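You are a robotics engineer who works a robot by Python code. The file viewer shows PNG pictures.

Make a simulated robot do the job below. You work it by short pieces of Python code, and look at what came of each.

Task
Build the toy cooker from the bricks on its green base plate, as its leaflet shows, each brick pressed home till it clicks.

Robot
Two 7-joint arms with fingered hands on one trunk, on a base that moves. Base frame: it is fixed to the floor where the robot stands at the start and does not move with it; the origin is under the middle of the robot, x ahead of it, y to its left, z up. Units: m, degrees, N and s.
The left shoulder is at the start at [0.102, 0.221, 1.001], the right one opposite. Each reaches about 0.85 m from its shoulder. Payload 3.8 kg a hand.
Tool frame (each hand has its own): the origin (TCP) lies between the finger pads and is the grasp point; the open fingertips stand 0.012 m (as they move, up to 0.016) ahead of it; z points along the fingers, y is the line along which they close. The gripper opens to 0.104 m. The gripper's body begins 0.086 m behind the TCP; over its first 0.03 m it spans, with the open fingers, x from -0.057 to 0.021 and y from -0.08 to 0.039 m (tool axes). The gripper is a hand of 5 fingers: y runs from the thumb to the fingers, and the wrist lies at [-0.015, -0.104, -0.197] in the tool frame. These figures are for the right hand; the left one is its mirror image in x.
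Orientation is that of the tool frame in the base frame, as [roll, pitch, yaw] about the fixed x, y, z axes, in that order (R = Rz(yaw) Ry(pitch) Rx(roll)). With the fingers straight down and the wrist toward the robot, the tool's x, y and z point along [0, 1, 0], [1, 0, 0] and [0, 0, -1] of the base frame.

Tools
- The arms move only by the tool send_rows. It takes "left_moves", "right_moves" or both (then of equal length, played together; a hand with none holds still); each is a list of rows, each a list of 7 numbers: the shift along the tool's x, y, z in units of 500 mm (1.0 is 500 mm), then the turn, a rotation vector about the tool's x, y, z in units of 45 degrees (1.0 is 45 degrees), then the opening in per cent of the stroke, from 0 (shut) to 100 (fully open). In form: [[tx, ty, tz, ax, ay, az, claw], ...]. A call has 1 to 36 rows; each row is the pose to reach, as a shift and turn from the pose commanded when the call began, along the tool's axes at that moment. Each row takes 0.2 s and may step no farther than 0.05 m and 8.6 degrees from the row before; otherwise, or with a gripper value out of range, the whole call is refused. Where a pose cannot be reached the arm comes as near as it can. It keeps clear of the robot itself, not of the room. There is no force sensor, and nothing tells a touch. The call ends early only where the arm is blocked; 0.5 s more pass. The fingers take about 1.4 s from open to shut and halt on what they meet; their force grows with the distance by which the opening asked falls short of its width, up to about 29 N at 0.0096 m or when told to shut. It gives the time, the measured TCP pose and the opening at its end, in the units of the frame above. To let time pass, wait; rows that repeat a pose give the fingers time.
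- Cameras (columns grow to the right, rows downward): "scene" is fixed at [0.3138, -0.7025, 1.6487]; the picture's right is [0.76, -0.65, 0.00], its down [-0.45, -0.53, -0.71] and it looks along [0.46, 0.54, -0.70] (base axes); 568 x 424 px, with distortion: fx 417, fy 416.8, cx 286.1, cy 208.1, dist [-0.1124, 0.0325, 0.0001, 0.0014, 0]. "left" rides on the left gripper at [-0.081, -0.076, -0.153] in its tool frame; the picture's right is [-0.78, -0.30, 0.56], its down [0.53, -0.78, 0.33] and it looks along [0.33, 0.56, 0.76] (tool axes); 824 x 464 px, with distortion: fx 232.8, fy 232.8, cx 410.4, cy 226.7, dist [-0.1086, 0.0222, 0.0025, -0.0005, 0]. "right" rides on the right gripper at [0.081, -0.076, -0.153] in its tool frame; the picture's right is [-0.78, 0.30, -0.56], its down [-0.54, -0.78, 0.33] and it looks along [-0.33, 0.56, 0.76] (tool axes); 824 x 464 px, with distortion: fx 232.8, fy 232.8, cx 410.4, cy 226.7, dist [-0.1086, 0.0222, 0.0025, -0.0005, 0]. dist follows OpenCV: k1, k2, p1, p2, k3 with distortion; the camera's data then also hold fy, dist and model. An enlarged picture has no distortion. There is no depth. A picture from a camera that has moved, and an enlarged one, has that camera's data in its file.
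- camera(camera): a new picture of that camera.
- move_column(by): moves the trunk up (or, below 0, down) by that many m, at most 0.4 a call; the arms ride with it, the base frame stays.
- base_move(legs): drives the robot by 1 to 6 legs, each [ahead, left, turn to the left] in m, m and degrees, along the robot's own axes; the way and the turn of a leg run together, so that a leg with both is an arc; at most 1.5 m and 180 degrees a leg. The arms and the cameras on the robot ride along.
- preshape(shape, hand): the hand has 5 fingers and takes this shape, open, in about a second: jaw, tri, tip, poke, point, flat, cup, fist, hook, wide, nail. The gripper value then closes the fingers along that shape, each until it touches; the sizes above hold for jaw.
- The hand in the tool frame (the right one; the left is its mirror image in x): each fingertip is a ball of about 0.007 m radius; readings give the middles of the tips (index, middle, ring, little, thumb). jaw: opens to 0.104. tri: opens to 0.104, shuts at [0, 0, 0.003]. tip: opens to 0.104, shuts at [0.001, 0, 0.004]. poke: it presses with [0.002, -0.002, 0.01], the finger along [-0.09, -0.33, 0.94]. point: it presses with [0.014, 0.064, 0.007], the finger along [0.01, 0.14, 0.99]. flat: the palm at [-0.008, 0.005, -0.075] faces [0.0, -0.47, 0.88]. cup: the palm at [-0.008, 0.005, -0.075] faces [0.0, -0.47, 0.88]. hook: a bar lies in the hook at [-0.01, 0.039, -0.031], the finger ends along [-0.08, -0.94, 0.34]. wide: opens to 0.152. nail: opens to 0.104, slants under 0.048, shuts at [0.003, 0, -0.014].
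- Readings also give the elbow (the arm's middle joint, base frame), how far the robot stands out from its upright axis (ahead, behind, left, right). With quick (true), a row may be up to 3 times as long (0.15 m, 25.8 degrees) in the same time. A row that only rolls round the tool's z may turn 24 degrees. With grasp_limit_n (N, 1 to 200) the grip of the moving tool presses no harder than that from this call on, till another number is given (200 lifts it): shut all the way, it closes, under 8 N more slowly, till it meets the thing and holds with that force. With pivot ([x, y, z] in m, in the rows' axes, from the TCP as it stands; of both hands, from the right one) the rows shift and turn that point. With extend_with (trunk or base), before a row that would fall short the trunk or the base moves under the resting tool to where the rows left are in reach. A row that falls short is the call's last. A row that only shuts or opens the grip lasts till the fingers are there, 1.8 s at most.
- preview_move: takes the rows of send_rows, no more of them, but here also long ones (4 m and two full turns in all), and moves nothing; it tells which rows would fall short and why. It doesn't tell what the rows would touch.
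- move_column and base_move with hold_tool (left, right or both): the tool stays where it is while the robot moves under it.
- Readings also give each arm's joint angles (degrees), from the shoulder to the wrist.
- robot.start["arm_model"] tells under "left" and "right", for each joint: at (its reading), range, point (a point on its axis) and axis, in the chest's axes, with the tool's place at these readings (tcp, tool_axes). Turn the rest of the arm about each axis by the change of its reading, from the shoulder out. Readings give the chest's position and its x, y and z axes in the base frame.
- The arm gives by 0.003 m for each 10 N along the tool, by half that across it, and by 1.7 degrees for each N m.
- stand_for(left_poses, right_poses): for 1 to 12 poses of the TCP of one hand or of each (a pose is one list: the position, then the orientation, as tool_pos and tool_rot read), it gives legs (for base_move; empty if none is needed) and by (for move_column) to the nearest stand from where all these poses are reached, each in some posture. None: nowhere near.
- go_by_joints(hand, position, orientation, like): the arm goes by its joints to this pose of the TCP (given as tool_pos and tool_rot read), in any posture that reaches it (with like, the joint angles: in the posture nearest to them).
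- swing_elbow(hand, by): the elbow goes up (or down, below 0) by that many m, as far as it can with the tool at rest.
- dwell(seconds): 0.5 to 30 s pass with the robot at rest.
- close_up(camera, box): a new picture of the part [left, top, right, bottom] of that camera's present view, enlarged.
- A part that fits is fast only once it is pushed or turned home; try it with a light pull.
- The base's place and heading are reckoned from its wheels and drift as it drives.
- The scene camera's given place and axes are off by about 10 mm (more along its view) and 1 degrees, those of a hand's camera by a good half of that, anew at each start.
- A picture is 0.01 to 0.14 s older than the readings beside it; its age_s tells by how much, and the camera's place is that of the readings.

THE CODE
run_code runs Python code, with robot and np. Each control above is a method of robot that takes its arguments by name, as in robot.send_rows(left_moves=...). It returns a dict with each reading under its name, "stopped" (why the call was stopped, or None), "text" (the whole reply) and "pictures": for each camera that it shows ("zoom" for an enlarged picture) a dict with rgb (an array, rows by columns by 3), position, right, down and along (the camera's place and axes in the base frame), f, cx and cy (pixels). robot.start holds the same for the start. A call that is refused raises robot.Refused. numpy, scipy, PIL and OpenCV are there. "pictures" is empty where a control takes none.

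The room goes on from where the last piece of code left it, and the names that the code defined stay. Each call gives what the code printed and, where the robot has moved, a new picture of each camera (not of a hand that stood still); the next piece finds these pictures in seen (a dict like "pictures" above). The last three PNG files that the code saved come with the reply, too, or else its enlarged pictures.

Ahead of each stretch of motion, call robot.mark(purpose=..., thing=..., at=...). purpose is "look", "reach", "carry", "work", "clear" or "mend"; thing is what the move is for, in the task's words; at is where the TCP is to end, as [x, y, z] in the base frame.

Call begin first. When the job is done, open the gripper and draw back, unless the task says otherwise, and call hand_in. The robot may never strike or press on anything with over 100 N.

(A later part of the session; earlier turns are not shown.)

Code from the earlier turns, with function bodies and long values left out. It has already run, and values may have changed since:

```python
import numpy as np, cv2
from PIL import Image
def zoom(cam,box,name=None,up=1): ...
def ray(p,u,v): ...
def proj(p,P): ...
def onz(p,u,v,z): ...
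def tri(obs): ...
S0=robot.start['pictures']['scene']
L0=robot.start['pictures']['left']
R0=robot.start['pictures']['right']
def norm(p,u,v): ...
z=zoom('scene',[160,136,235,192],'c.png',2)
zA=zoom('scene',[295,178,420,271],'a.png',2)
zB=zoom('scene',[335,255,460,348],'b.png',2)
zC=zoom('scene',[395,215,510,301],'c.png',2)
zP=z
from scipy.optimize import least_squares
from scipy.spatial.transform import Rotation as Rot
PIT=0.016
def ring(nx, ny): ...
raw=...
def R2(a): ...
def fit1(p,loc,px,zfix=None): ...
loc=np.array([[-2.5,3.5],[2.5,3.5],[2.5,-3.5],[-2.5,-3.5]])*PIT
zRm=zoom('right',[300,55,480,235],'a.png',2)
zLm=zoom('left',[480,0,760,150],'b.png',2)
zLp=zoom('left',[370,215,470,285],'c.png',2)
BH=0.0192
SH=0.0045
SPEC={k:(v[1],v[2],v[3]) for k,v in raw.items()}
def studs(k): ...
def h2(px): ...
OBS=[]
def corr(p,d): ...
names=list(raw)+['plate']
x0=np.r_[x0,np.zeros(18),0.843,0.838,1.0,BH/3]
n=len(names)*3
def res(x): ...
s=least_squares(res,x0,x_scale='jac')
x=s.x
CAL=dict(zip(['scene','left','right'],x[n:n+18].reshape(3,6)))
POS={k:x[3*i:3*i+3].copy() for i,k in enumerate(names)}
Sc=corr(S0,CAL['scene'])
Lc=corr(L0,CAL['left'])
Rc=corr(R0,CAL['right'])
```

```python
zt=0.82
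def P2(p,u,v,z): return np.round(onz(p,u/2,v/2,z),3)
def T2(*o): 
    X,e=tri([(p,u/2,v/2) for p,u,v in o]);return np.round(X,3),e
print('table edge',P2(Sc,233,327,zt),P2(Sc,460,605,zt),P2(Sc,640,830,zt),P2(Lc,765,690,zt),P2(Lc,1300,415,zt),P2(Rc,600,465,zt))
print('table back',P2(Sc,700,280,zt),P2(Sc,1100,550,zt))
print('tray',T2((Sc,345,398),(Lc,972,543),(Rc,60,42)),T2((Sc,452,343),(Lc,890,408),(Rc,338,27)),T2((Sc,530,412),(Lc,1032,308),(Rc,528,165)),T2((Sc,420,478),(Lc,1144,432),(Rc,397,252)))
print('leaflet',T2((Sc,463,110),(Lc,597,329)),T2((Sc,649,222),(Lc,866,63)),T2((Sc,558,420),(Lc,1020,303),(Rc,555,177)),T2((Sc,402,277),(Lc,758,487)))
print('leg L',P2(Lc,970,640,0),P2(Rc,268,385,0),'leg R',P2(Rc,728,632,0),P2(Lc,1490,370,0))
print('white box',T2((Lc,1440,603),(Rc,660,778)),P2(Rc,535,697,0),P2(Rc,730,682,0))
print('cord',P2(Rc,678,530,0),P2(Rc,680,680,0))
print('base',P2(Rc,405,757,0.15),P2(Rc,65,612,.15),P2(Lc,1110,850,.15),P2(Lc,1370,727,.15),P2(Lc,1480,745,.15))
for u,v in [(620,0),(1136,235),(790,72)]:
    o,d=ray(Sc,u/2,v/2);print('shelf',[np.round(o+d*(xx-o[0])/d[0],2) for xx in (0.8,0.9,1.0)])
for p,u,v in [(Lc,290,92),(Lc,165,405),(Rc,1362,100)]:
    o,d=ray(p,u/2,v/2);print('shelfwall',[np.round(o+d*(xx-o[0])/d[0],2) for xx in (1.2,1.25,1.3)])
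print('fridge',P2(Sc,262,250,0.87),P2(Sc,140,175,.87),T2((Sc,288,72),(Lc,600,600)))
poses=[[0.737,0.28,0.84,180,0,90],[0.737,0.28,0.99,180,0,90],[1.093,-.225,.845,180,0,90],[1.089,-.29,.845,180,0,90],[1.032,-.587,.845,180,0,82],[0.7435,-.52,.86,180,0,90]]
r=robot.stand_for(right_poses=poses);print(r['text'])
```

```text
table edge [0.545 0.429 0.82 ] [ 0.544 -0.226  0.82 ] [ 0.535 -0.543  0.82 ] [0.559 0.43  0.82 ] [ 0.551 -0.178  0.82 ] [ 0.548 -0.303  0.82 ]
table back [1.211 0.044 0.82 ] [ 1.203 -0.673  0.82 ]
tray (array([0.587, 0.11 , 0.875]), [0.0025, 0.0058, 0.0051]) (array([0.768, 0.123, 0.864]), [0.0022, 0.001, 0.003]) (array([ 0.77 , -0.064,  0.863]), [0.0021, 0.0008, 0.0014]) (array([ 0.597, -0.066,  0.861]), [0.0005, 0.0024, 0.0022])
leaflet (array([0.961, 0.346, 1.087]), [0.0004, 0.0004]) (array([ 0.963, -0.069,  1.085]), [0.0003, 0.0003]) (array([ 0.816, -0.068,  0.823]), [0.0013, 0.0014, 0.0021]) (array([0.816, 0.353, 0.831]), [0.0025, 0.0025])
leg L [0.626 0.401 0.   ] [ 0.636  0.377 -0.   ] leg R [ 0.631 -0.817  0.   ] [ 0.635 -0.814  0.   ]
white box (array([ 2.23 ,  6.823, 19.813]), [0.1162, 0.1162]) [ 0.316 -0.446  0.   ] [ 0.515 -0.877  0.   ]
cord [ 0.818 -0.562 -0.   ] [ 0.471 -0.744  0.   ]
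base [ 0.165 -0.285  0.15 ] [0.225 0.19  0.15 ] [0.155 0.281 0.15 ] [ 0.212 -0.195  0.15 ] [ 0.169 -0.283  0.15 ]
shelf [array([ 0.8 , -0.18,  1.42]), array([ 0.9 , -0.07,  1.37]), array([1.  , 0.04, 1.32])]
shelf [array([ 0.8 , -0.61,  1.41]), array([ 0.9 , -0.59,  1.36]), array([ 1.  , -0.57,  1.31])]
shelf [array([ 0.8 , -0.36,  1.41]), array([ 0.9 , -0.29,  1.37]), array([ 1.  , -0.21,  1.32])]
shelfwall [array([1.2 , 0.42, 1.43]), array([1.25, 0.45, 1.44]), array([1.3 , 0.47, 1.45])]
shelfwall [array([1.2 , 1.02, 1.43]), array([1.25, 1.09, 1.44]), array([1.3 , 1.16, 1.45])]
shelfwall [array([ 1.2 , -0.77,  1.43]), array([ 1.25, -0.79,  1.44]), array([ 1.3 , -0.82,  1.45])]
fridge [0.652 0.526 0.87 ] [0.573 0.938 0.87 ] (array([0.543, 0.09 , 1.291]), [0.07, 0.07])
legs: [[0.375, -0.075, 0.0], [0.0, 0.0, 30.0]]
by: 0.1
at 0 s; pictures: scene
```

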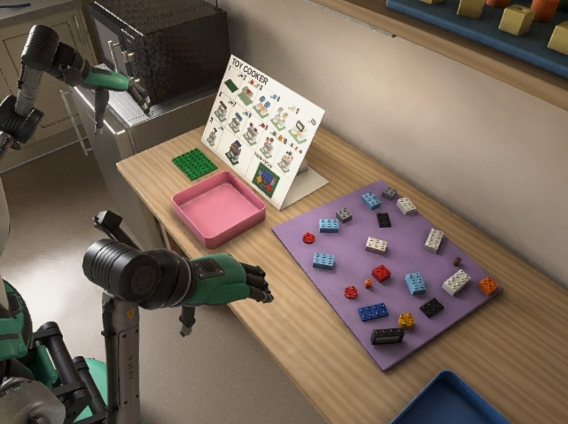

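```python
AM=robot.start['arm_model']
def fk(side,q,allp=False):
    m=AM[side];R=np.eye(3);t=np.zeros(3);pts=[]
    for i in range(7):
        a=np.array(m['axis'][i]);a=a/np.linalg.norm(a);p=np.array(m['point'][i])
        pts.append(R@p+t)
        Ri=Rot.from_rotvec(a*np.radians(q[i]-m['at'][i])).as_matrix()
        t=t+R@(p-Ri@p);R=R@Ri
    T=R@np.array(m['tcp'])+t;A=R@np.array(m['tool_axes']).T
    return (T,A,np.array(pts)) if allp else (T,A)
def Rtool(yaw,rp=(180,0)): return Rot.from_euler('xyz',[rp[0],rp[1],yaw],degrees=True).as_matrix()
def chest(bx,by,th,up,pitch=18.94):
    Rz=Rot.from_euler('z',th,degrees=True).as_matrix()
    return np.array([bx,by,0])+Rz@np.array([0.066,0,1.014+up]),Rz@Rot.from_euler('y',pitch,degrees=True).as_matrix()
def ik(side,C,P,R,q0):
    c,Rc_=C;p=Rc_.T@(np.array(P)-c);A=Rc_.T@R
    lo,hi=np.array(AM[side]['range']).T;mid=(lo+hi)/2;half=(hi-lo)/2
    def f(q):
        T,B=fk(side,q)
        return np.r_[(T-p)*1000,Rot.from_matrix(A.T@B).as_rotvec()*200,0.6*((q-mid)/half)**3]
    s=least_squares(f,np.clip(q0,lo+1,hi-1),bounds=(lo,hi),max_nfev=60)
    T,B,pts=fk(side,s.x,True)
    return s.x,np.linalg.norm(s.fun[:6]),np.min(np.minimum(s.x-lo,hi-s.x)),(Rc_@pts.T).T+c
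tests={'pl90':([0.737,0.29,0.84],90),'pl90h':([0.75,0.26,0.98],90),'pl180':([0.737,0.29,0.84],180),'pl180h':([0.737,0.29,0.95],180),
'greyF':([1.093,-.225,.845],103),'w23F':([1.089,-.29,.845],71+90),'w23Fs':([1.089,-.29,.845],71),'or22':([1.032,-.587,.845],82),'w24A':([1.045,-.417,.845],111),'w24As':([1.045,-.417,.845],21),'w24B':([.981,-.532,.845],87),'w24Bs':([.981,-.532,.845],-3),'win':([.7435,-.52,.86],-35.5),'win2':([.7435,-.52,.86],144.5),'winL':([.7435,-.52,.86],54.5),'blueC':([.78,-.284,.845],129),'blueCl':([.78,-.284,.845],39),'blackB':([.884,-.535,.84],-7),'blackB2':([.884,-.535,.84],173),'mid':([.72,-.05,.98],90)}
q0=np.array([70,40,-30,70,60,-80,20.])
for st in [(0.375,-0.075,30,0.1),(0.375,-0.075,30,0.2),(0.32,-0.06,30,0.15),(0.33,-0.03,20,0.15)]:
    C=chest(*st);print(st)
    for k,(P,yw) in tests.items():
        q,e,m,pts=ik('right',C,P,Rtool(yw),q0);print('  ',k,np.round(q),round(e,1),round(m),np.round(pts[3],2))
```

```text
(0.375, -0.075, 30, 0.1)
   pl90 [ 113.   -9. -104.   85.   65.  -97.  125.] 0.0 14 [ 0.78 -0.01  1.12]
   pl90h [ 137.   -2. -101.   93.   86.  -97.  121.] 0.0 18 [ 0.78 -0.05  1.23]
   pl180 [ 89.  17. -80. 101.  58. -62.  23.] 0.0 40 [ 0.84 -0.13  1.01]
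   pl180h [106.  17. -79. 101.  74. -66.  25.] 0.0 40 [ 0.85 -0.12  1.09]
   greyF [ 10.  68.  14. 105.  54. -66.  28.] 0.0 39 [ 0.72 -0.45  1.  ]
   w23F [ 21.  74.   7.  75. 104. -75. -61.] 0.0 40 [ 0.74 -0.44  1.03]
   w23Fs [  4.  68.  20. 107.  40. -79.  58.] 0.0 36 [ 0.71 -0.45  1.  ]
   or22 [-10.  51.  68.  79.  56. -73. -12.] 0.0 42 [ 0.64 -0.46  0.95]
   w24A [ -5.  48.  55.  96.  65. -78. -20.] 0.0 37 [ 0.64 -0.45  0.93]
   w24As [-21.  74.  40. 102.  41. -98.  98.] 0.0 17 [ 0.7  -0.47  1.04]
   w24B [-13.  39.  71.  99.  55. -80. -11.] 0.0 35 [ 0.59 -0.44  0.92]
   w24Bs [ -31.   63.   56.   98.   38. -105.  102.] 0.0 10 [ 0.65 -0.49  1.02]
   win [ 64. 145. -85. 132.  82. -80. 149.] 0.0 2 [ 0.54 -0.46  1.26]
   win2 [  71.  147. -105.  101.  164.  -63. -111.] 21.7 0 [ 0.51 -0.47  1.24]
   winL [  29.  147. -104.  141.  -29.  -38.  172.] 53.8 0 [ 0.63 -0.4   1.33]
   blueC [ 58. 147. -90. 144. 164. -15. -80.] 32.1 0 [ 0.54 -0.45  1.28]
   blueCl [ 13. 132. -23. 144.  81. -71. 136.] 78.5 0 [ 0.73 -0.39  1.28]
   blackB [ 63. 127. -78. 116.  70. -76. 129.] 0.0 20 [ 0.61 -0.48  1.22]
   blackB2 [ 108.  123. -101.   74.  129.  -88. -106.] 0.0 24 [ 0.59 -0.51  1.1 ]
   mid [ 135.   41.  -87.  144.  100. -115.  131.] 52.9 0 [ 0.85 -0.25  1.21]
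(0.375, -0.075, 30, 0.2)
   pl90 [ 89.  -9. -99.  78.  40. -99. 120.] 0.0 14 [ 0.77 -0.02  1.1 ]
   pl90h [ 123.   -3. -105.   94.   73.  -96.  127.] 0.0 19 [ 0.8  -0.03  1.26]
   pl180 [ 72.  15. -77.  94.  46. -58.  16.] 0.0 38 [ 0.8  -0.14  1.03]
   pl180h [ 91.  17. -80. 101.  59. -63.  24.] 0.0 40 [ 0.84 -0.13  1.12]
   greyF [ 18.  80. -18.  98.  52. -43.  43.] 0.0 46 [ 0.74 -0.45  1.14]
   w23F [ 25.  69.  -7.  67. 106. -65. -70.] 0.0 50 [ 0.75 -0.43  1.1 ]
   w23Fs [ 22.  87. -27. 100.  42. -55.  82.] 0.0 44 [ 0.74 -0.45  1.17]
   or22 [ -5.  45.  59.  72.  54. -61. -17.] 0.0 54 [ 0.63 -0.44  1.02]
   w24A [ -8.  45.  45.  90.  65. -63. -25.] 0.0 52 [ 0.63 -0.44  1.02]
   w24As [-15.  78.  16.  96.  41. -84. 108.] 0.0 31 [ 0.71 -0.47  1.14]
   w24B [-12.  33.  63.  93.  53. -66. -16.] 0.0 49 [ 0.57 -0.42  1.  ]
   w24Bs [-23.  61.  38.  91.  34. -94. 108.] 0.0 21 [ 0.65 -0.48  1.09]
   win [ 51. 129. -91. 126.  75. -66. 163.] 0.0 9 [ 0.62 -0.47  1.34]
   win2 [  90.  147. -118.  101.  149.  -53. -109.] 0.0 0 [ 0.47 -0.48  1.26]
   winL [  57.  145. -119.  133.  -23.  -26.  150.] 0.0 2 [ 0.54 -0.45  1.37]
   blueC [  66.  133. -110.  143.  -33.   -7.  101.] 0.0 1 [ 0.57 -0.48  1.32]
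   blueCl [-27. 126. -12. 144.  45. -74. 172.] 39.9 0 [ 0.82 -0.35  1.3 ]
   blackB [ 47. 115. -80. 109.  65. -63. 142.] 0.0 30 [ 0.68 -0.47  1.29]
   blackB2 [ -31.   52.   59.   66.  102.  -95. -108.] 0.0 20 [ 0.6  -0.48  1.09]
   mid [ 118.   32. -102.  144.   77. -115.  142.] 62.8 0 [ 0.87 -0.2   1.23]
(0.32, -0.06, 30, 0.15)
   pl90 [ 100.   -1. -100.   84.   50.  -97.  118.] 0.0 18 [ 0.75 -0.03  1.1 ]
   pl90h [ 126.    5. -101.   95.   73.  -97.  118.] 0.0 18 [ 0.76 -0.06  1.23]
   pl180 [ 80.  21. -75.  95.  57. -59.  10.] 0.0 44 [ 0.78 -0.14  1.02]
   pl180h [ 96.  23. -77.  99.  70. -64.  15.] 0.0 45 [ 0.8  -0.14  1.1 ]
   greyF [ 29.  60.  -0.  87.  50. -62.  16.] 0.0 53 [ 0.69 -0.39  1.01]
   w23F [ 56.  63. -18.  47.  95. -79. -75.] 0.0 36 [ 0.74 -0.37  1.05]
   w23Fs [ 25.  72.  -8.  89.  41. -66.  58.] 0.0 49 [ 0.69 -0.42  1.06]
   or22 [  3.  59.  51.  58.  58. -62. -18.] 0.0 53 [ 0.64 -0.44  1.02]
   w24A [  0.  57.  40.  78.  70. -65. -25.] 0.0 50 [ 0.63 -0.43  1.01]
   w24As [ 16.  72.   3.  84.  35. -90.  93.] 0.0 25 [ 0.68 -0.43  1.06]
   w24B [-10.  46.  60.  83.  57. -67. -13.] 0.0 48 [ 0.57 -0.44  0.98]
   w24Bs [-12.  71.  32.  79.  38. -95. 102.] 0.0 20 [ 0.64 -0.45  1.07]
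   win [ 52. 131. -81. 119.  84. -73. 153.] 0.0 16 [ 0.56 -0.45  1.29]
   win2 [  96.  145. -107.   96.  140.  -62.  -95.] 0.0 2 [ 0.43 -0.48  1.19]
   winL [  46.  147. -102.  130.  -11.  -17.  151.] 0.0 0 [ 0.52 -0.41  1.35]
   blueC [ 48. 137. -86. 140.  65.   5.  21.] 0.0 4 [ 0.55 -0.44  1.32]
   blueCl [  4. 132. -31. 144.  56. -61. 152.] 29.2 0 [ 0.69 -0.36  1.32]
   blackB [ -31.   54.   53.  100.   32. -102.  104.] 0.0 13 [ 0.55 -0.47  1.04]
   blackB2 [ -25.   65.   56.   52.  106.  -99. -108.] 0.0 16 [ 0.61 -0.47  1.07]
   mid [ 115.   55.  -86.  144.   77. -115.  115.] 55.5 0 [ 0.8  -0.3   1.17]
(0.33, -0.03, 20, 0.15)
   pl90 [  99.  -10. -100.   82.   47.  -96.  115.] 0.0 13 [ 0.74 -0.03  1.1 ]
   pl90h [125.  -3. -99.  93.  72. -95. 115.] 0.0 20 [ 0.75 -0.06  1.23]
   pl180 [ 82.  12. -79.  92.  59. -58.   7.] 0.0 35 [ 0.76 -0.14  1.02]
   pl180h [ 98.  13. -80.  96.  73. -62.  12.] 0.0 36 [ 0.79 -0.14  1.1 ]
   greyF [ 49.  54. -21.  82.  49. -62.  14.] 0.0 53 [ 0.69 -0.38  1.01]
   w23F [ 77.  52. -39.  36.  95. -80. -79.] 0.0 34 [ 0.74 -0.35  1.07]
   w23Fs [ 49.  60. -27.  84.  36. -70.  51.] 0.0 45 [ 0.68 -0.4   1.03]
   or22 [ 26.  63.  23.  52.  61. -59. -18.] 0.0 50 [ 0.63 -0.44  1.03]
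   w24A [ 21.  64.  12.  73.  76. -60. -25.] 0.0 55 [ 0.62 -0.44  1.03]
   w24As [ 47.  63. -22.  79.  28. -92.  87.] 0.0 23 [ 0.68 -0.41  1.04]
   w24B [ -3.  57.  42.  79.  62. -62.  -9.] 0.0 53 [ 0.56 -0.45  1.01]
   w24Bs [ 30.  69.  -6.  74.  32. -96.  98.] 0.0 19 [ 0.64 -0.44  1.05]
   win [ 46. 122. -67. 117.  82. -79. 152.] 0.0 20 [ 0.55 -0.47  1.27]
   win2 [ 104.  134. -105.   95.  131.  -66.  -89.] 0.0 13 [ 0.41 -0.48  1.16]
   winL [ 58. 142. -95. 129.  28. -21. 103.] 0.0 5 [ 0.45 -0.44  1.31]
   blueC [ 66. 127. -87. 138.  96. -13. -17.] 0.0 6 [ 0.49 -0.48  1.26]
   blueCl [  0. 126. -19. 144.  52. -68. 147.] 17.5 0 [ 0.66 -0.4   1.3 ]
   blackB [-25.  70.  39.  97.  40. -98. 110.] 0.0 17 [ 0.56 -0.48  1.07]
   blackB2 [   2.   77.   18.   46.  115.  -95. -111.] 0.0 20 [ 0.61 -0.47  1.09]
   mid [ 109.   49.  -80.  144.   72. -115.  110.] 47.3 0 [ 0.77 -0.32  1.16]
at 0 s; pictures: none, as the robot has not moved
```

```python
import itertools,time
AX={s:np.array(AM[s]['axis'])/np.linalg.norm(AM[s]['axis'],axis=1)[:,None] for s in AM}
PT={s:np.array(AM[s]['point']) for s in AM}
def rod(a,t):
    K=np.array([[0,-a[2],a[1]],[a[2],0,-a[0]],[-a[1],a[0],0]]);return np.eye(3)+np.sin(t)*K+(1-np.cos(t))*K@K
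def fkj(side,q):
    m=AM[side];R=np.eye(3);t=np.zeros(3);pts=np.zeros((7,3));ax=np.zeros((7,3))
    for i in range(7):
        a=AX[side][i];p=PT[side][i];pts[i]=R@p+t;ax[i]=R@a
        Ri=rod(a,np.radians(q[i]-m['at'][i]));t=t+R@(p-Ri@p);R=R@Ri
    T=R@np.array(m['tcp'])+t;A=R@np.array(m['tool_axes']).T
    J=np.vstack([np.cross(ax,T-pts).T,ax.T])
    return T,A,pts,J
def ik2(side,C,P,R,q0,it=40):
    c,Rc_=C;p=Rc_.T@(np.array(P)-c);A=Rc_.T@R
    lo,hi=np.array(AM[side]['range']).T;mid=(lo+hi)/2;half=(hi-lo)/2
    q=np.array(q0,float)
    for k in range(it):
        T,B,pts,J=fkj(side,q)
        e=np.r_[p-T,0.2*cv2.Rodrigues(A@B.T)[0].ravel()];J=J*np.r_[1,1,1,.2,.2,.2][:,None]
        Ji=J.T@np.linalg.inv(J@J.T+2e-4*np.eye(6))
        g=-((q-mid)/half)**5*0.25*(k<it-6)
        dq=np.degrees(Ji@e+(np.eye(7)-Ji@J)@g);dq*=min(1,20/np.abs(dq).max())
        q=np.clip(q+dq,lo,hi)
    T,B,pts,J=fkj(side,q)
    err=np.linalg.norm(np.r_[p-T,0.2*cv2.Rodrigues(A@B.T)[0].ravel()])*1000
    mg=np.minimum(q-lo,hi-q);mg[3]=min(hi[3]-q[3],q[3]-20)
    return q,err,mg.min(),(Rc_@pts.T).T+c
tests={'pl90':([0.737,0.30,0.84],[90]),'pl90h':([0.75,0.26,0.98],[90]),'pl180':([0.737,0.30,0.84],[180]),'pl180h':([0.737,0.26,0.98],[180]),
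'greyF':([1.093,-.225,.845],[103]),'w23F':([1.089,-.29,.845],[71]),'or22':([1.032,-.587,.845],[82]),'w24A':([1.045,-.417,.845],[111]),'win':([.7435,-.52,.86],[144.5,-35.5]),'blueC':([.78,-.284,.845],[129]),'blackB':([.884,-.535,.84],[-7,173]),'navy':([.773,-.456,.84],[64]),'redA':([.805,-.2,.84],[106]),'mid':([.74,-.08,.95],[110])}
qs=[np.array([70,40,-30,70,60,-80,20.]),np.array([0,70,30,90,50,-80,0.])]
t0=time.time();out=[]
for sx,sy,th,up in itertools.product([0.42,0.45,0.48],[-0.26,-0.22,-0.18],[15,25],[0.12,0.2]):
    b=np.array([sx,sy])-R2(th)@[0.103,-0.221];C=chest(b[0],b[1],th,up);sc={}
    for k,(P,yws) in tests.items():
        best=-999
        for yw in yws:
            q,e,m,pts=ik2('right',C,P,Rtool(yw),qs[0] if k[:2] in('pl','mi') else qs[1],30)
            best=max(best,m if e<1.5 else -e)
        sc[k]=round(best)
    out.append((min(sc.values()),sx,sy,th,up,np.round(b,3),sc))
for o in sorted(out,key=lambda o:-o[0])[:14]: print(o[:6],list(o[6].values()))
print(list(tests),time.time()-t0)
```

```text
code11:23: RuntimeWarning: divide by zero encountered in scalar divide
  dq=np.degrees(Ji@e+(np.eye(7)-Ji@J)@g);dq*=min(1,20/np.abs(dq).max())
(3, 0.42, -0.26, 25, 0.12, array([ 0.233, -0.103])) [5, 15, 22, 31, 34, 38, 16, 35, 25, 14, 17, 13, 10, 3]
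(-7, 0.42, -0.26, 25, 0.2, array([ 0.233, -0.103])) [0, 16, 19, 31, 25, 30, -7, 26, 31, 20, 13, 20, 17, 3]
(-7, 0.42, -0.22, 15, 0.12, array([ 0.263, -0.033])) [6, 16, 22, 30, 33, 37, -5, 27, 25, 17, 13, 18, 11, -7]
(-7, 0.42, -0.22, 25, 0.12, array([ 0.233, -0.063])) [15, 14, 31, 38, 33, 37, -5, 27, 23, 17, 14, 18, 11, -7]
(-13, 0.45, -0.26, 25, 0.2, array([ 0.263, -0.103])) [1, 14, 21, 32, 40, 44, 23, 40, 30, 14, 21, 15, 12, -13]
(-19, 0.45, -0.26, 25, 0.12, array([ 0.263, -0.103])) [5, 14, 24, 32, 47, 41, 32, 47, 24, 8, 20, 8, 4, -19]
(-28, 0.42, -0.22, 15, 0.2, array([ 0.263, -0.033])) [4, 15, 20, 30, 24, 29, -28, 15, 31, 23, 18, 24, 17, 0]
(-29, 0.42, -0.22, 25, 0.2, array([ 0.233, -0.063])) [12, 14, 28, 39, 24, 29, -29, 15, 29, 23, 17, 24, 17, 0]
(-32, 0.42, -0.18, 25, 0.12, array([ 0.233, -0.023])) [14, 14, 38, 38, 31, 35, -32, 14, 21, 21, 16, 24, 12, -29]
(-34, 0.42, -0.18, 15, 0.12, array([0.263, 0.007])) [14, 16, 30, 37, 31, 35, -34, 14, 23, 21, 17, 24, 12, -25]
(-45, 0.45, -0.22, 15, 0.2, array([ 0.293, -0.033])) [4, 13, 22, 31, 39, 43, -3, 32, 30, 18, 16, 20, 12, -45]
(-46, 0.45, -0.22, 25, 0.2, array([ 0.263, -0.063])) [12, 11, 29, 39, 39, 43, -3, 32, 28, 18, 15, 20, 12, -46]
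(-48, 0.42, -0.18, 15, 0.2, array([0.263, 0.007])) [13, 13, 28, 37, 21, 26, -48, -2, 29, 27, 22, 30, 18, -20]
(-48, 0.45, -0.22, 15, 0.12, array([ 0.293, -0.033])) [5, 15, 23, 30, 46, 42, 17, 40, 23, 11, 14, 13, 5, -48]
['pl90', 'pl90h', 'pl180', 'pl180h', 'greyF', 'w23F', 'or22', 'w24A', 'win', 'blueC', 'blackB', 'navy', 'redA', 'mid'] 8.498464345932007
at 0 s; pictures: none, as the robot has not moved
```

```python
print('L corner',[P2(Lc,1440,603,z) for z in (0,.2,.4,.6)])
print('R top corner',[P2(Rc,660,778,z) for z in (0,.2,.4,.6,.7)])
print('R bottom',[P2(Rc,535,697,z) for z in (0,.2,.4)])
print('R top far',[P2(Rc,970,710,z) for z in (.2,.4,.6)])
print('R side',[P2(Rc,505,925,z) for z in (0,.2,)])
print(T2((Lc,1440,603),(Rc,535,697)))
tests['mid']=([.80,-.08,.96],[110]);tests['mid2']=([.82,-.18,.92],[100])
tests['pl90']=([0.737,0.295,0.84],[90])
out=[]
for sx,sy,th,up in itertools.product([0.42,0.435,0.45],[-0.26,-0.24],[30,36],[0.12,0.16]):
    b=np.array([sx,sy])-R2(th)@[0.103,-0.221];C=chest(b[0],b[1],th,up);sc={};ez=[]
    for k,(P,yws) in tests.items():
        best=-999
        for yw in yws:
            q,e,m,pts=ik2('right',C,P,Rtool(yw),qs[0] if k[:2] in('pl','mi') else qs[1],30)
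            best=max(best,m if e<1.5 else -e);ez.append(pts[3][2])
        sc[k]=round(best)
    out.append((min(sc.values()),sx,sy,th,up,np.round(b,3),round(min(ez),2),sc))
for o in sorted(out,key=lambda o:-o[0])[:14]: print(o[:7],list(o[7].values()))
print(list(tests))
poses=[[0.737,0.295,0.84,180,0,90],[0.737,0.26,0.98,180,0,90],[0.737,0.295,0.84,180,0,180],[1.093,-.225,.845,180,0,103],[1.032,-.587,.845,180,0,82],[0.7435,-.52,.86,180,0,144],[.78,-.284,.845,180,0,129],[.8,-.08,.96,180,0,110]]
r=robot.stand_for(right_poses=poses);print(r['text'])
```

```text
L corner [array([ 0.318, -0.45 ,  0.   ]), array([ 0.338, -0.376,  0.2  ]), array([ 0.358, -0.301,  0.4  ]), array([ 0.379, -0.227,  0.6  ])]
R top corner [array([ 0.252, -0.795,  0.   ]), array([ 0.271, -0.719,  0.2  ]), array([ 0.29 , -0.642,  0.4  ]), array([ 0.309, -0.566,  0.6  ]), array([ 0.318, -0.528,  0.7  ])]
R bottom [array([ 0.316, -0.446,  0.   ]), array([ 0.325, -0.424,  0.2  ]), array([ 0.334, -0.403,  0.4  ])]
R top far [array([ 0.681, -1.605,  0.2  ]), array([ 0.624, -1.364,  0.4  ]), array([ 0.566, -1.122,  0.6  ])]
R side [array([-0.068, -0.609,  0.   ]), array([ 0.001, -0.562,  0.2  ])]
(array([ 0.318, -0.444,  0.014]), [0.0011, 0.0011])
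(10, 0.42, -0.26, 30, 0.12, array([ 0.22, -0.12]), np.float64(0.92)) [11, 14, 27, 35, 34, 38, 16, 35, 24, 14, 17, 13, 10, 14, 11]
(10, 0.42, -0.26, 36, 0.12, array([ 0.207, -0.142]), np.float64(0.91)) [16, 13, 31, 40, 34, 38, 16, 35, 24, 14, 17, 13, 10, 14, 11]
(10, 0.42, -0.26, 36, 0.16, array([ 0.207, -0.142]), np.float64(0.9)) [14, 14, 30, 41, 30, 35, 10, 32, 27, 16, 10, 16, 13, 13, 12]
(9, 0.42, -0.26, 30, 0.16, array([ 0.22, -0.12]), np.float64(0.94)) [9, 15, 25, 36, 30, 35, 10, 32, 28, 16, 10, 16, 13, 13, 12]
(9, 0.435, -0.26, 30, 0.16, array([ 0.235, -0.12 ]), np.float64(0.94)) [9, 14, 26, 36, 38, 42, 21, 38, 27, 13, 20, 13, 10, 11, 9]
(9, 0.435, -0.26, 36, 0.16, array([ 0.222, -0.142]), np.float64(0.89)) [14, 13, 31, 41, 38, 42, 21, 38, 27, 13, 20, 13, 10, 11, 9]
(8, 0.435, -0.24, 30, 0.16, array([ 0.235, -0.1  ]), np.float64(0.9)) [14, 13, 30, 40, 38, 41, 11, 35, 26, 15, 10, 16, 10, 9, 8]
(8, 0.435, -0.24, 36, 0.16, array([ 0.222, -0.122]), np.float64(0.9)) [20, 11, 35, 41, 38, 41, 11, 35, 26, 15, 8, 16, 10, 9, 8]
(7, 0.435, -0.26, 30, 0.12, array([ 0.235, -0.12 ]), np.float64(0.92)) [11, 13, 27, 36, 41, 43, 25, 41, 24, 11, 19, 10, 7, 11, 8]
(7, 0.435, -0.26, 36, 0.12, array([ 0.222, -0.142]), np.float64(0.87)) [16, 12, 32, 40, 41, 44, 25, 41, 24, 11, 17, 10, 7, 11, 8]
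(7, 0.435, -0.24, 30, 0.12, array([ 0.235, -0.1  ]), np.float64(0.91)) [16, 13, 31, 40, 41, 44, 17, 38, 23, 12, 15, 13, 7, 9, 7]
(7, 0.435, -0.24, 36, 0.12, array([ 0.222, -0.122]), np.float64(0.86)) [18, 11, 36, 39, 41, 44, 17, 38, 23, 12, 15, 13, 7, 9, 7]
(5, 0.45, -0.26, 30, 0.16, array([ 0.25, -0.12]), np.float64(0.89)) [9, 13, 27, 36, 44, 46, 28, 44, 27, 11, 21, 11, 8, 8, 5]
(5, 0.45, -0.26, 36, 0.16, array([ 0.237, -0.142]), np.float64(0.89)) [15, 12, 32, 41, 44, 47, 28, 44, 26, 11, 20, 11, 8, 8, 5]
['pl90', 'pl90h', 'pl180', 'pl180h', 'greyF', 'w23F', 'or22', 'w24A', 'win', 'blueC', 'blackB', 'navy', 'redA', 'mid', 'mid2']
legs: [[0.3, -0.075, 0.0], [0.0, 0.0, 30.0]]
by: 0.1
at 0 s; pictures: scene
```

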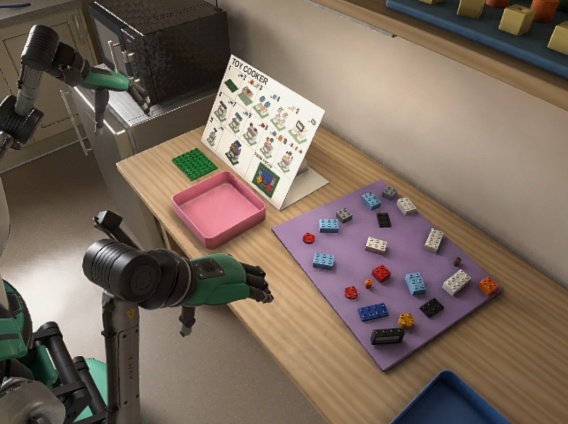

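```python
robot.mark(purpose='reach',thing='bricks on the mat',at=[0.82,-0.2,1.117])
r=robot.move_column(by=0.16,hold_tool='both');print(r['text'])
```

```text
time: 3.1
left_tool_pos: [0.5278, 0.1131, 1.1461]
left_tool_rot: [-179.9, 0.0, 90.1]
left_width: 0.1037
left_shape: jaw
left_fingertips: [[-0.0059, 0.058, 0.0028], [0.0117, 0.059, 0.0039], [0.028, 0.0596, -0.0002], [0.043, 0.057, -0.0192], [0.0001, -0.0585, 0.0018]]
left_joint angles: [100.3, 41.2, -68.9, 105.0, 66.6, -94.6, 58.3]
left_elbow: [0.2739, 0.3927, 1.2147]
right_tool_pos: [0.4464, -0.3933, 1.1153]
right_tool_rot: [-179.8, 0.0, 90.0]
right_width: 0.1038
right_shape: jaw
right_fingertips: [[0.0054, 0.0586, 0.0022], [-0.0108, 0.0586, 0.0038], [-0.0275, 0.0589, 0.0], [-0.0429, 0.0567, -0.0198], [0.0002, -0.0587, 0.0031]]
right_joint angles: [85.8, 92.8, -58.1, 116.2, 85.2, -75.7, 24.5]
right_elbow: [0.0526, -0.5124, 1.1999]
trunk travel left (down, up): [-0.26, 0.196]
robot x, y, heading: [-0.0002, -0.003, -0.1]
stands out: [0.603, 0.316, 0.466, 0.578]
chest position: [-0.0009, 0.0011, 1.1888]
chest axes: [[0.9949, 0.0, -0.1013], [0.0, 1.0, 0.0], [0.1013, 0.0, 0.9949]]
at 3 s; pictures: scene
```

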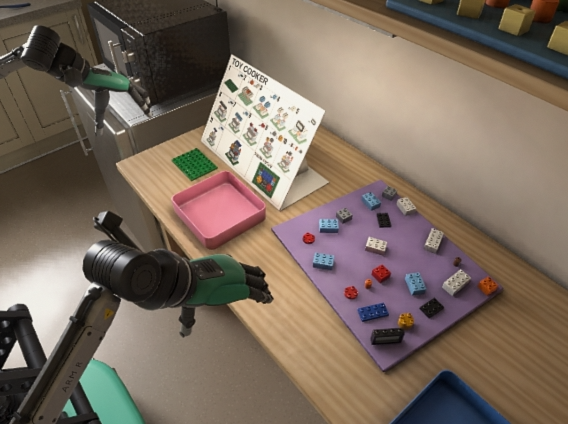

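```python
def chest(bx,by,th):
    Rz=Rot.from_euler('z',th,degrees=True).as_matrix()
    return np.array([bx,by,0])+Rz@np.array([-0.0007,0.004,1.1888]),Rz@Rot.from_euler('y',5.81,degrees=True).as_matrix()
out=[]
for sx,sy,th in itertools.product([0.425,0.44,0.455],[-0.27,-0.25,-0.23],[25,30,36]):
    b=np.array([sx,sy])-R2(th)@[0.0385,-0.217];C=chest(b[0],b[1],th);sc={};ez=[]
    for k,(P,yws) in tests.items():
        best=-999
        for yw in yws:
            q,e,m,pts=ik2('right',C,P,Rtool(yw),qs[0] if k[:2] in('pl','mi') else qs[1],30)
            best=max(best,m if e<1.5 else -e);ez.append(pts[3][2])
        sc[k]=round(best)
    out.append((min(sc.values()),sx,sy,th,np.round(b,3),round(min(ez),2),sc))
for o in sorted(out,key=lambda o:-o[0])[:16]: print(o[:6],list(o[6].values()))
print(list(tests))
r=robot.stand_for(right_poses=poses);print(r['text'])
```

```text
(10, 0.425, -0.27, 36, array([ 0.266, -0.117]), np.float64(0.93)) [10, 16, 27, 39, 30, 35, 14, 33, 24, 17, 15, 16, 15, 14, 12]
(9, 0.44, -0.27, 36, array([ 0.281, -0.117]), np.float64(0.94)) [10, 15, 28, 40, 37, 41, 23, 39, 24, 14, 20, 14, 12, 11, 9]
(8, 0.44, -0.25, 30, array([ 0.298, -0.081]), np.float64(0.93)) [11, 14, 28, 38, 37, 41, 15, 36, 23, 15, 13, 16, 12, 9, 8]
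(8, 0.44, -0.25, 36, array([ 0.281, -0.097]), np.float64(0.93)) [16, 13, 33, 43, 37, 41, 15, 36, 23, 15, 13, 16, 12, 9, 8]
(7, 0.44, -0.25, 25, array([ 0.313, -0.07 ]), np.float64(0.93)) [7, 15, 24, 34, 37, 41, 15, 36, 24, 15, 13, 16, 12, 9, 8]
(6, 0.455, -0.27, 36, array([ 0.296, -0.117]), np.float64(0.94)) [10, 14, 29, 40, 44, 47, 31, 45, 23, 11, 20, 11, 9, 8, 6]
(5, 0.44, -0.27, 30, array([ 0.298, -0.101]), np.float64(0.94)) [5, 16, 23, 35, 37, 41, 23, 39, 24, 14, 22, 14, 12, 11, 9]
(5, 0.455, -0.27, 30, array([ 0.313, -0.101]), np.float64(0.94)) [5, 15, 24, 35, 44, 47, 31, 45, 24, 11, 22, 11, 9, 8, 6]
(5, 0.455, -0.25, 25, array([ 0.328, -0.07 ]), np.float64(0.93)) [7, 14, 25, 34, 44, 47, 24, 42, 23, 13, 21, 14, 9, 6, 5]
(5, 0.455, -0.25, 30, array([ 0.313, -0.081]), np.float64(0.94)) [11, 13, 29, 39, 44, 47, 24, 42, 23, 13, 20, 14, 9, 6, 5]
(5, 0.455, -0.25, 36, array([ 0.296, -0.097]), np.float64(0.94)) [16, 12, 33, 44, 44, 47, 24, 42, 22, 13, 19, 14, 9, 6, 5]
(5, 0.455, -0.23, 25, array([ 0.328, -0.05 ]), np.float64(0.93)) [12, 13, 28, 38, 43, 47, 16, 39, 23, 14, 11, 16, 9, 5, 5]
(5, 0.455, -0.23, 30, array([ 0.313, -0.061]), np.float64(0.93)) [16, 12, 32, 42, 43, 47, 16, 39, 22, 14, 11, 16, 9, 5, 5]
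(5, 0.455, -0.23, 36, array([ 0.296, -0.077]), np.float64(0.93)) [20, 11, 37, 43, 43, 47, 16, 39, 21, 14, 11, 16, 9, 5, 5]
(4, 0.425, -0.27, 30, array([ 0.283, -0.101]), np.float64(0.94)) [4, 17, 22, 34, 30, 35, 14, 33, 25, 17, 15, 16, 15, 14, 12]
(2, 0.44, -0.23, 25, array([ 0.313, -0.05 ]), np.float64(0.93)) [12, 14, 28, 38, 37, 41, 2, 32, 23, 17, 10, 18, 12, 7, 8]
['pl90', 'pl90h', 'pl180', 'pl180h', 'greyF', 'w23F', 'or22', 'w24A', 'win', 'blueC', 'blackB', 'navy', 'redA', 'mid', 'mid2']
legs: None
by: None
at 3 s; pictures: scene
```

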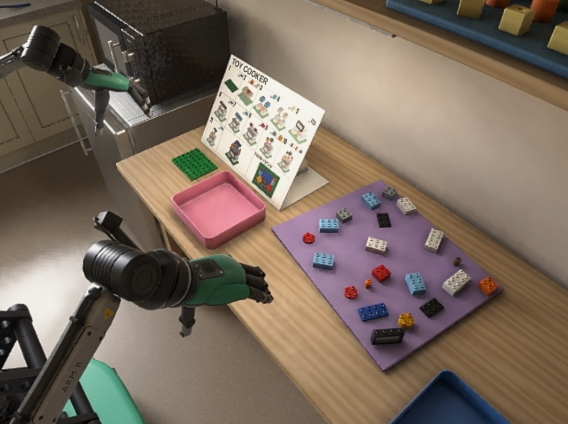

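```python
ST=dict(robot.start)
def upd(r):
    for k,v in r.items():
        if k not in('pictures',): ST[k]=v
    return r
st_now={'left_tool_pos':[0.5278,0.1131,1.1461],'left_tool_rot':[-179.9,0,90.1],'right_tool_pos':[0.4464,-0.3933,1.1153],'right_tool_rot':[-179.8,0,90.0]}
ST.update(st_now)
def pose(side,s=None):
    s=s or ST
    return np.array(s[side+'_tool_pos'],float),Rot.from_euler('xyz',s[side+'_tool_rot'],degrees=True).as_matrix()
def row(P0,R0_,P,R,claw):
    return list(R0_.T@(np.array(P)-P0)/0.5)+list(np.degrees(Rot.from_matrix(R0_.T@R).as_rotvec())/45)+[float(claw)]
def prev_from(stand,seq,side='right'):
    bx,by,th=stand;Rz=Rot.from_euler('z',-th,degrees=True).as_matrix()
    P0,Rr=pose(side)
    rows=[row(P0,Rr,Rz@(np.array(P)-[bx,by,0])+[0,-0.003,0],Rz@Rtool(yw),50) for P,yw in seq]
    try: return robot.preview_move(**{side+'_moves':rows})['text']
    except robot.Refused as e: return 'refused '+str(e)
stand=(0.288,-0.098,34)
ret=[([0.9,-0.3,0.95],100),([.81,-.08,.96],110),([0.75,0.15,0.95],100),([0.737,0.295,0.90],90),([0.737,0.295,0.84],90),([0.737,0.295,0.86],180)]
for nm,(P,yw) in {'or22':([1.032,-.587,.845],82),'w24A':([1.045,-.417,.845],111),'greyF':([1.093,-.225,.845],103),'win':([.7435,-.52,.86],144.5),'win2':([.7435,-.52,.86],-35.5),'blackB':([.884,-.535,.84],-7),'blueC':([.78,-.284,.845],129)}.items():
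    Pu=np.array(P)+[0,0,.06]
    print(nm,prev_from(stand,[([0.9,-0.3,0.95],100),(Pu,yw),(P,yw),(Pu,yw)]+ret))
```

```text
or22 right hand would fall short: row 8 (row 8: the arm would meet the other arm; short by 0.042 m and 3.0 degrees; another posture of the arm reaches the last pose; with extend_with the robot looks for a place from which the rows are in reach)
right fingertips at the last pose, as now bent (base frame): [[0.621, 0.122, 0.859], [0.635, 0.114, 0.858], [0.649, 0.104, 0.862], [0.661, 0.094, 0.881], [0.56, 0.022, 0.859]]
w24A right hand would fall short: row 8 (row 8: the arm would meet the other arm; short by 0.042 m and 3.0 degrees; another posture of the arm reaches the last pose; with extend_with the robot looks for a place from which the rows are in reach)
right fingertips at the last pose, as now bent (base frame): [[0.621, 0.122, 0.859], [0.635, 0.114, 0.858], [0.649, 0.104, 0.862], [0.661, 0.094, 0.881], [0.56, 0.022, 0.859]]
greyF right hand would fall short: row 8 (row 8: the arm would meet the other arm; short by 0.041 m and 3.0 degrees; another posture of the arm reaches the last pose; with extend_with the robot looks for a place from which the rows are in reach)
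right fingertips at the last pose, as now bent (base frame): [[0.621, 0.122, 0.859], [0.635, 0.114, 0.858], [0.649, 0.104, 0.862], [0.661, 0.094, 0.881], [0.56, 0.022, 0.859]]
win right hand would fall short: row 8 (row 8: the arm would meet the other arm; short by 0.039 m and 3.0 degrees; another posture of the arm reaches the last pose; with extend_with the robot looks for a place from which the rows are in reach)
right fingertips at the last pose, as now bent (base frame): [[0.621, 0.122, 0.859], [0.635, 0.114, 0.858], [0.649, 0.104, 0.862], [0.661, 0.094, 0.881], [0.56, 0.022, 0.859]]
win2 every row is in reach
right fingertips at the last pose, as now bent (base frame): [[0.621, 0.122, 0.859], [0.635, 0.114, 0.858], [0.649, 0.104, 0.862], [0.661, 0.094, 0.881], [0.56, 0.022, 0.859]]
blackB right hand would fall short: row 8 (row 8: the arm would meet the other arm; short by 0.036 m and 2.0 degrees; another posture of the arm reaches the last pose; with extend_with the robot looks for a place from which the rows are in reach)
right fingertips at the last pose, as now bent (base frame): [[0.621, 0.122, 0.859], [0.635, 0.114, 0.858], [0.649, 0.104, 0.862], [0.661, 0.094, 0.881], [0.56, 0.022, 0.859]]
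blueC right hand would fall short: row 8 (row 8: the arm would meet the other arm; short by 0.042 m and 3.0 degrees; another posture of the arm reaches the last pose; with extend_with the robot looks for a place from which the rows are in reach)
right fingertips at the last pose, as now bent (base frame): [[0.621, 0.122, 0.859], [0.635, 0.114, 0.858], [0.649, 0.104, 0.862], [0.661, 0.094, 0.881], [0.56, 0.022, 0.859]]
at 3 s; pictures: scene
```

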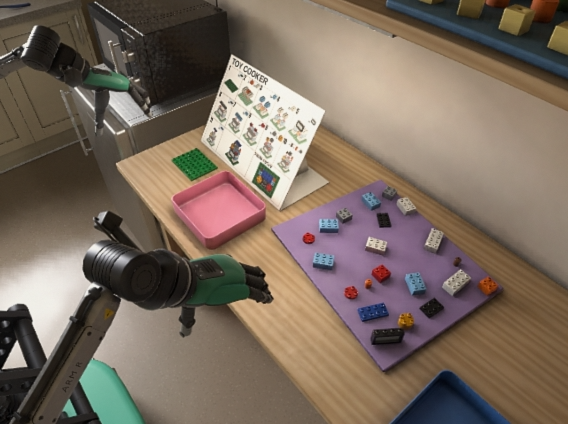

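```python
robot.mark(purpose='reach',thing='bricks on the mat',at=[0.878,-0.173,1.115])
r=upd(robot.base_move(legs=[[0,0,34],[0.186,-0.240,0]]));print(r['text'])
```

```text
time: 7.5
left_tool_pos: [0.6556, 0.2922, 1.1477]
left_tool_rot: [-180.0, -0.1, 123.6]
left_width: 0.1037
left_shape: jaw
left_fingertips: [[-0.0059, 0.058, 0.0028], [0.0117, 0.059, 0.0039], [0.028, 0.0596, -0.0002], [0.043, 0.057, -0.0192], [0.0001, -0.0585, 0.0018]]
left_joint angles: [100.5, 41.1, -68.8, 105.0, 66.7, -94.8, 58.4]
left_elbow: [0.2926, 0.3872, 1.2155]
right_tool_pos: [0.8698, -0.1731, 1.1168]
right_tool_rot: [180.0, 0.0, 123.6]
right_width: 0.1038
right_shape: jaw
right_fingertips: [[0.0054, 0.0586, 0.0022], [-0.0108, 0.0586, 0.0038], [-0.0275, 0.0589, 0.0], [-0.0429, 0.0567, -0.0198], [0.0002, -0.0587, 0.0031]]
right_joint angles: [86.0, 92.8, -58.0, 116.1, 85.2, -75.8, 24.5]
right_elbow: [0.608, -0.49, 1.1988]
trunk travel left (down, up): [-0.261, 0.196]
robot x, y, heading: [0.2786, -0.089, 33.6]
stands out: [0.602, 0.377, 0.467, 0.577]
chest position: [0.2789, -0.0922, 1.1884]
chest axes: [[0.8287, 0.5505, -0.1014], [-0.5534, 0.8329, -0.0004], [0.0842, 0.0564, 0.9949]]
at 8 s; pictures: scene, right, left
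```

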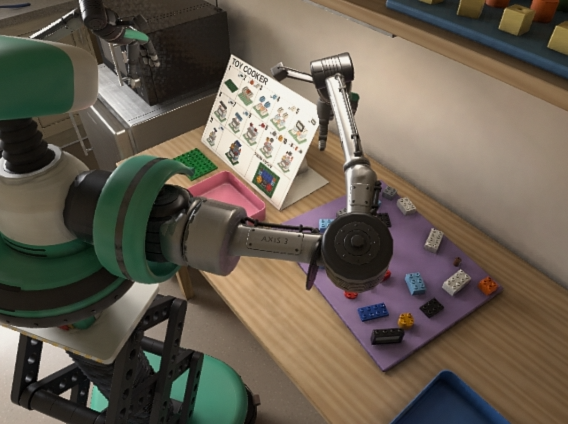

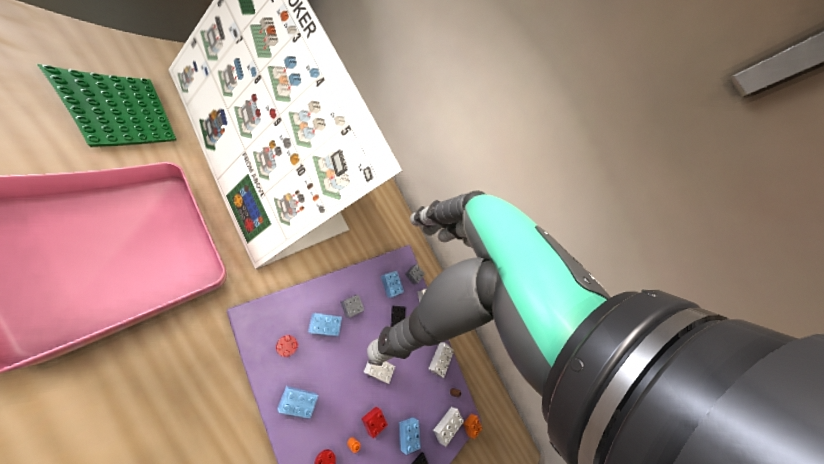

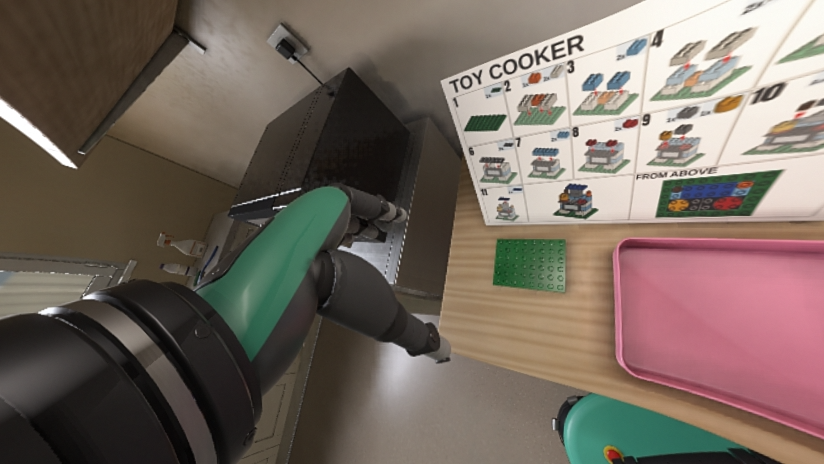

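```python
for p,k,l,px in OBS: p['ep']=0
FULL={}
def refresh(*cams):
    for c in cams:
        r=robot.camera(camera=c);p=r['pictures'][c];p['cam']=c;p['ep']=1;FULL[c]=p
def shot(cam,P,half=0.03,maxz=6.5):
    p=corr(FULL[cam],CAL[cam]);P=np.array(P,float)
    pts=P+half*np.array([[a,b,c] for a in(-1,1) for b in(-1,1) for c in(-.4,.4)])
    uv=proj(p,pts);h,w=p['rgb'].shape[:2]
    lo=uv.min(0);hi=uv.max(0);c=(lo+hi)/2;s=np.maximum(hi-lo,np.array([w,h])/maxz*0.6)/2
    box=[max(0,c[0]-s[0]),max(0,c[1]-s[1]),min(w,c[0]+s[0]),min(h,c[1]+s[1])]
    z=zoom(cam,box);z['cam']=cam;z['ep']=1;z['st']={k:ST[k] for k in ST if 'tool' in k}
    return z
def C_(p): return corr(p,CAL[p['cam']])
def rect(p,O,ex,ey,half,ppm=8000):
    # p corrected pinhole picture; image col -> ex, row -> ey
    hx,hy=(half,half) if np.isscalar(half) else half
    nx,ny=int(2*hx*ppm)+1,int(2*hy*ppm)+1
    M=np.array([p['right'],p['down'],p['along']]);K=np.array([[p['f'],0,p['cx']],[0,p['f'],p['cy']],[0,0,1]])
    ex=np.array(ex,float);ey=np.array(ey,float)
    O0=np.array(O)-ex*(nx-1)/2/ppm-ey*(ny-1)/2/ppm
    H=K@M@np.c_[ex/ppm,ey/ppm,O0-p['position']]
    return cv2.warpPerspective(p['rgb'],H,(nx,ny),flags=cv2.INTER_CUBIC|cv2.WARP_INVERSE_MAP)
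refresh('left','right','scene')
ZM=0.8287;ZT=0.8172;PH=0.0064
pl=np.r_[POS['plate'][:2],ZT+PH+SH]
a=shot('left',pl,0.07);b=shot('right',pl,0.07);c=shot('right',np.r_[POS['blueC'][:2],ZM+BH],0.035)
Image.fromarray(np.hstack([rect(C_(a),pl,[0,-1,0],[-1,0,0],(0.08,0.065),5000),rect(C_(b),pl,[0,-1,0],[-1,0,0],(0.08,0.065),5000)])).save('a.png')
Image.fromarray(rect(C_(c),np.r_[POS['blueC'][:2],ZM+BH+SH],[0,-1,0],[-1,0,0],0.05,10000)).save('b.png')
Image.fromarray(c['rgb']).save('c.png')
print(a['f'],b['f'],c['f'])
```

```text
1201.6 596.1 1087.8
at 8 s; pictures: a.png, b.png, c.png
```

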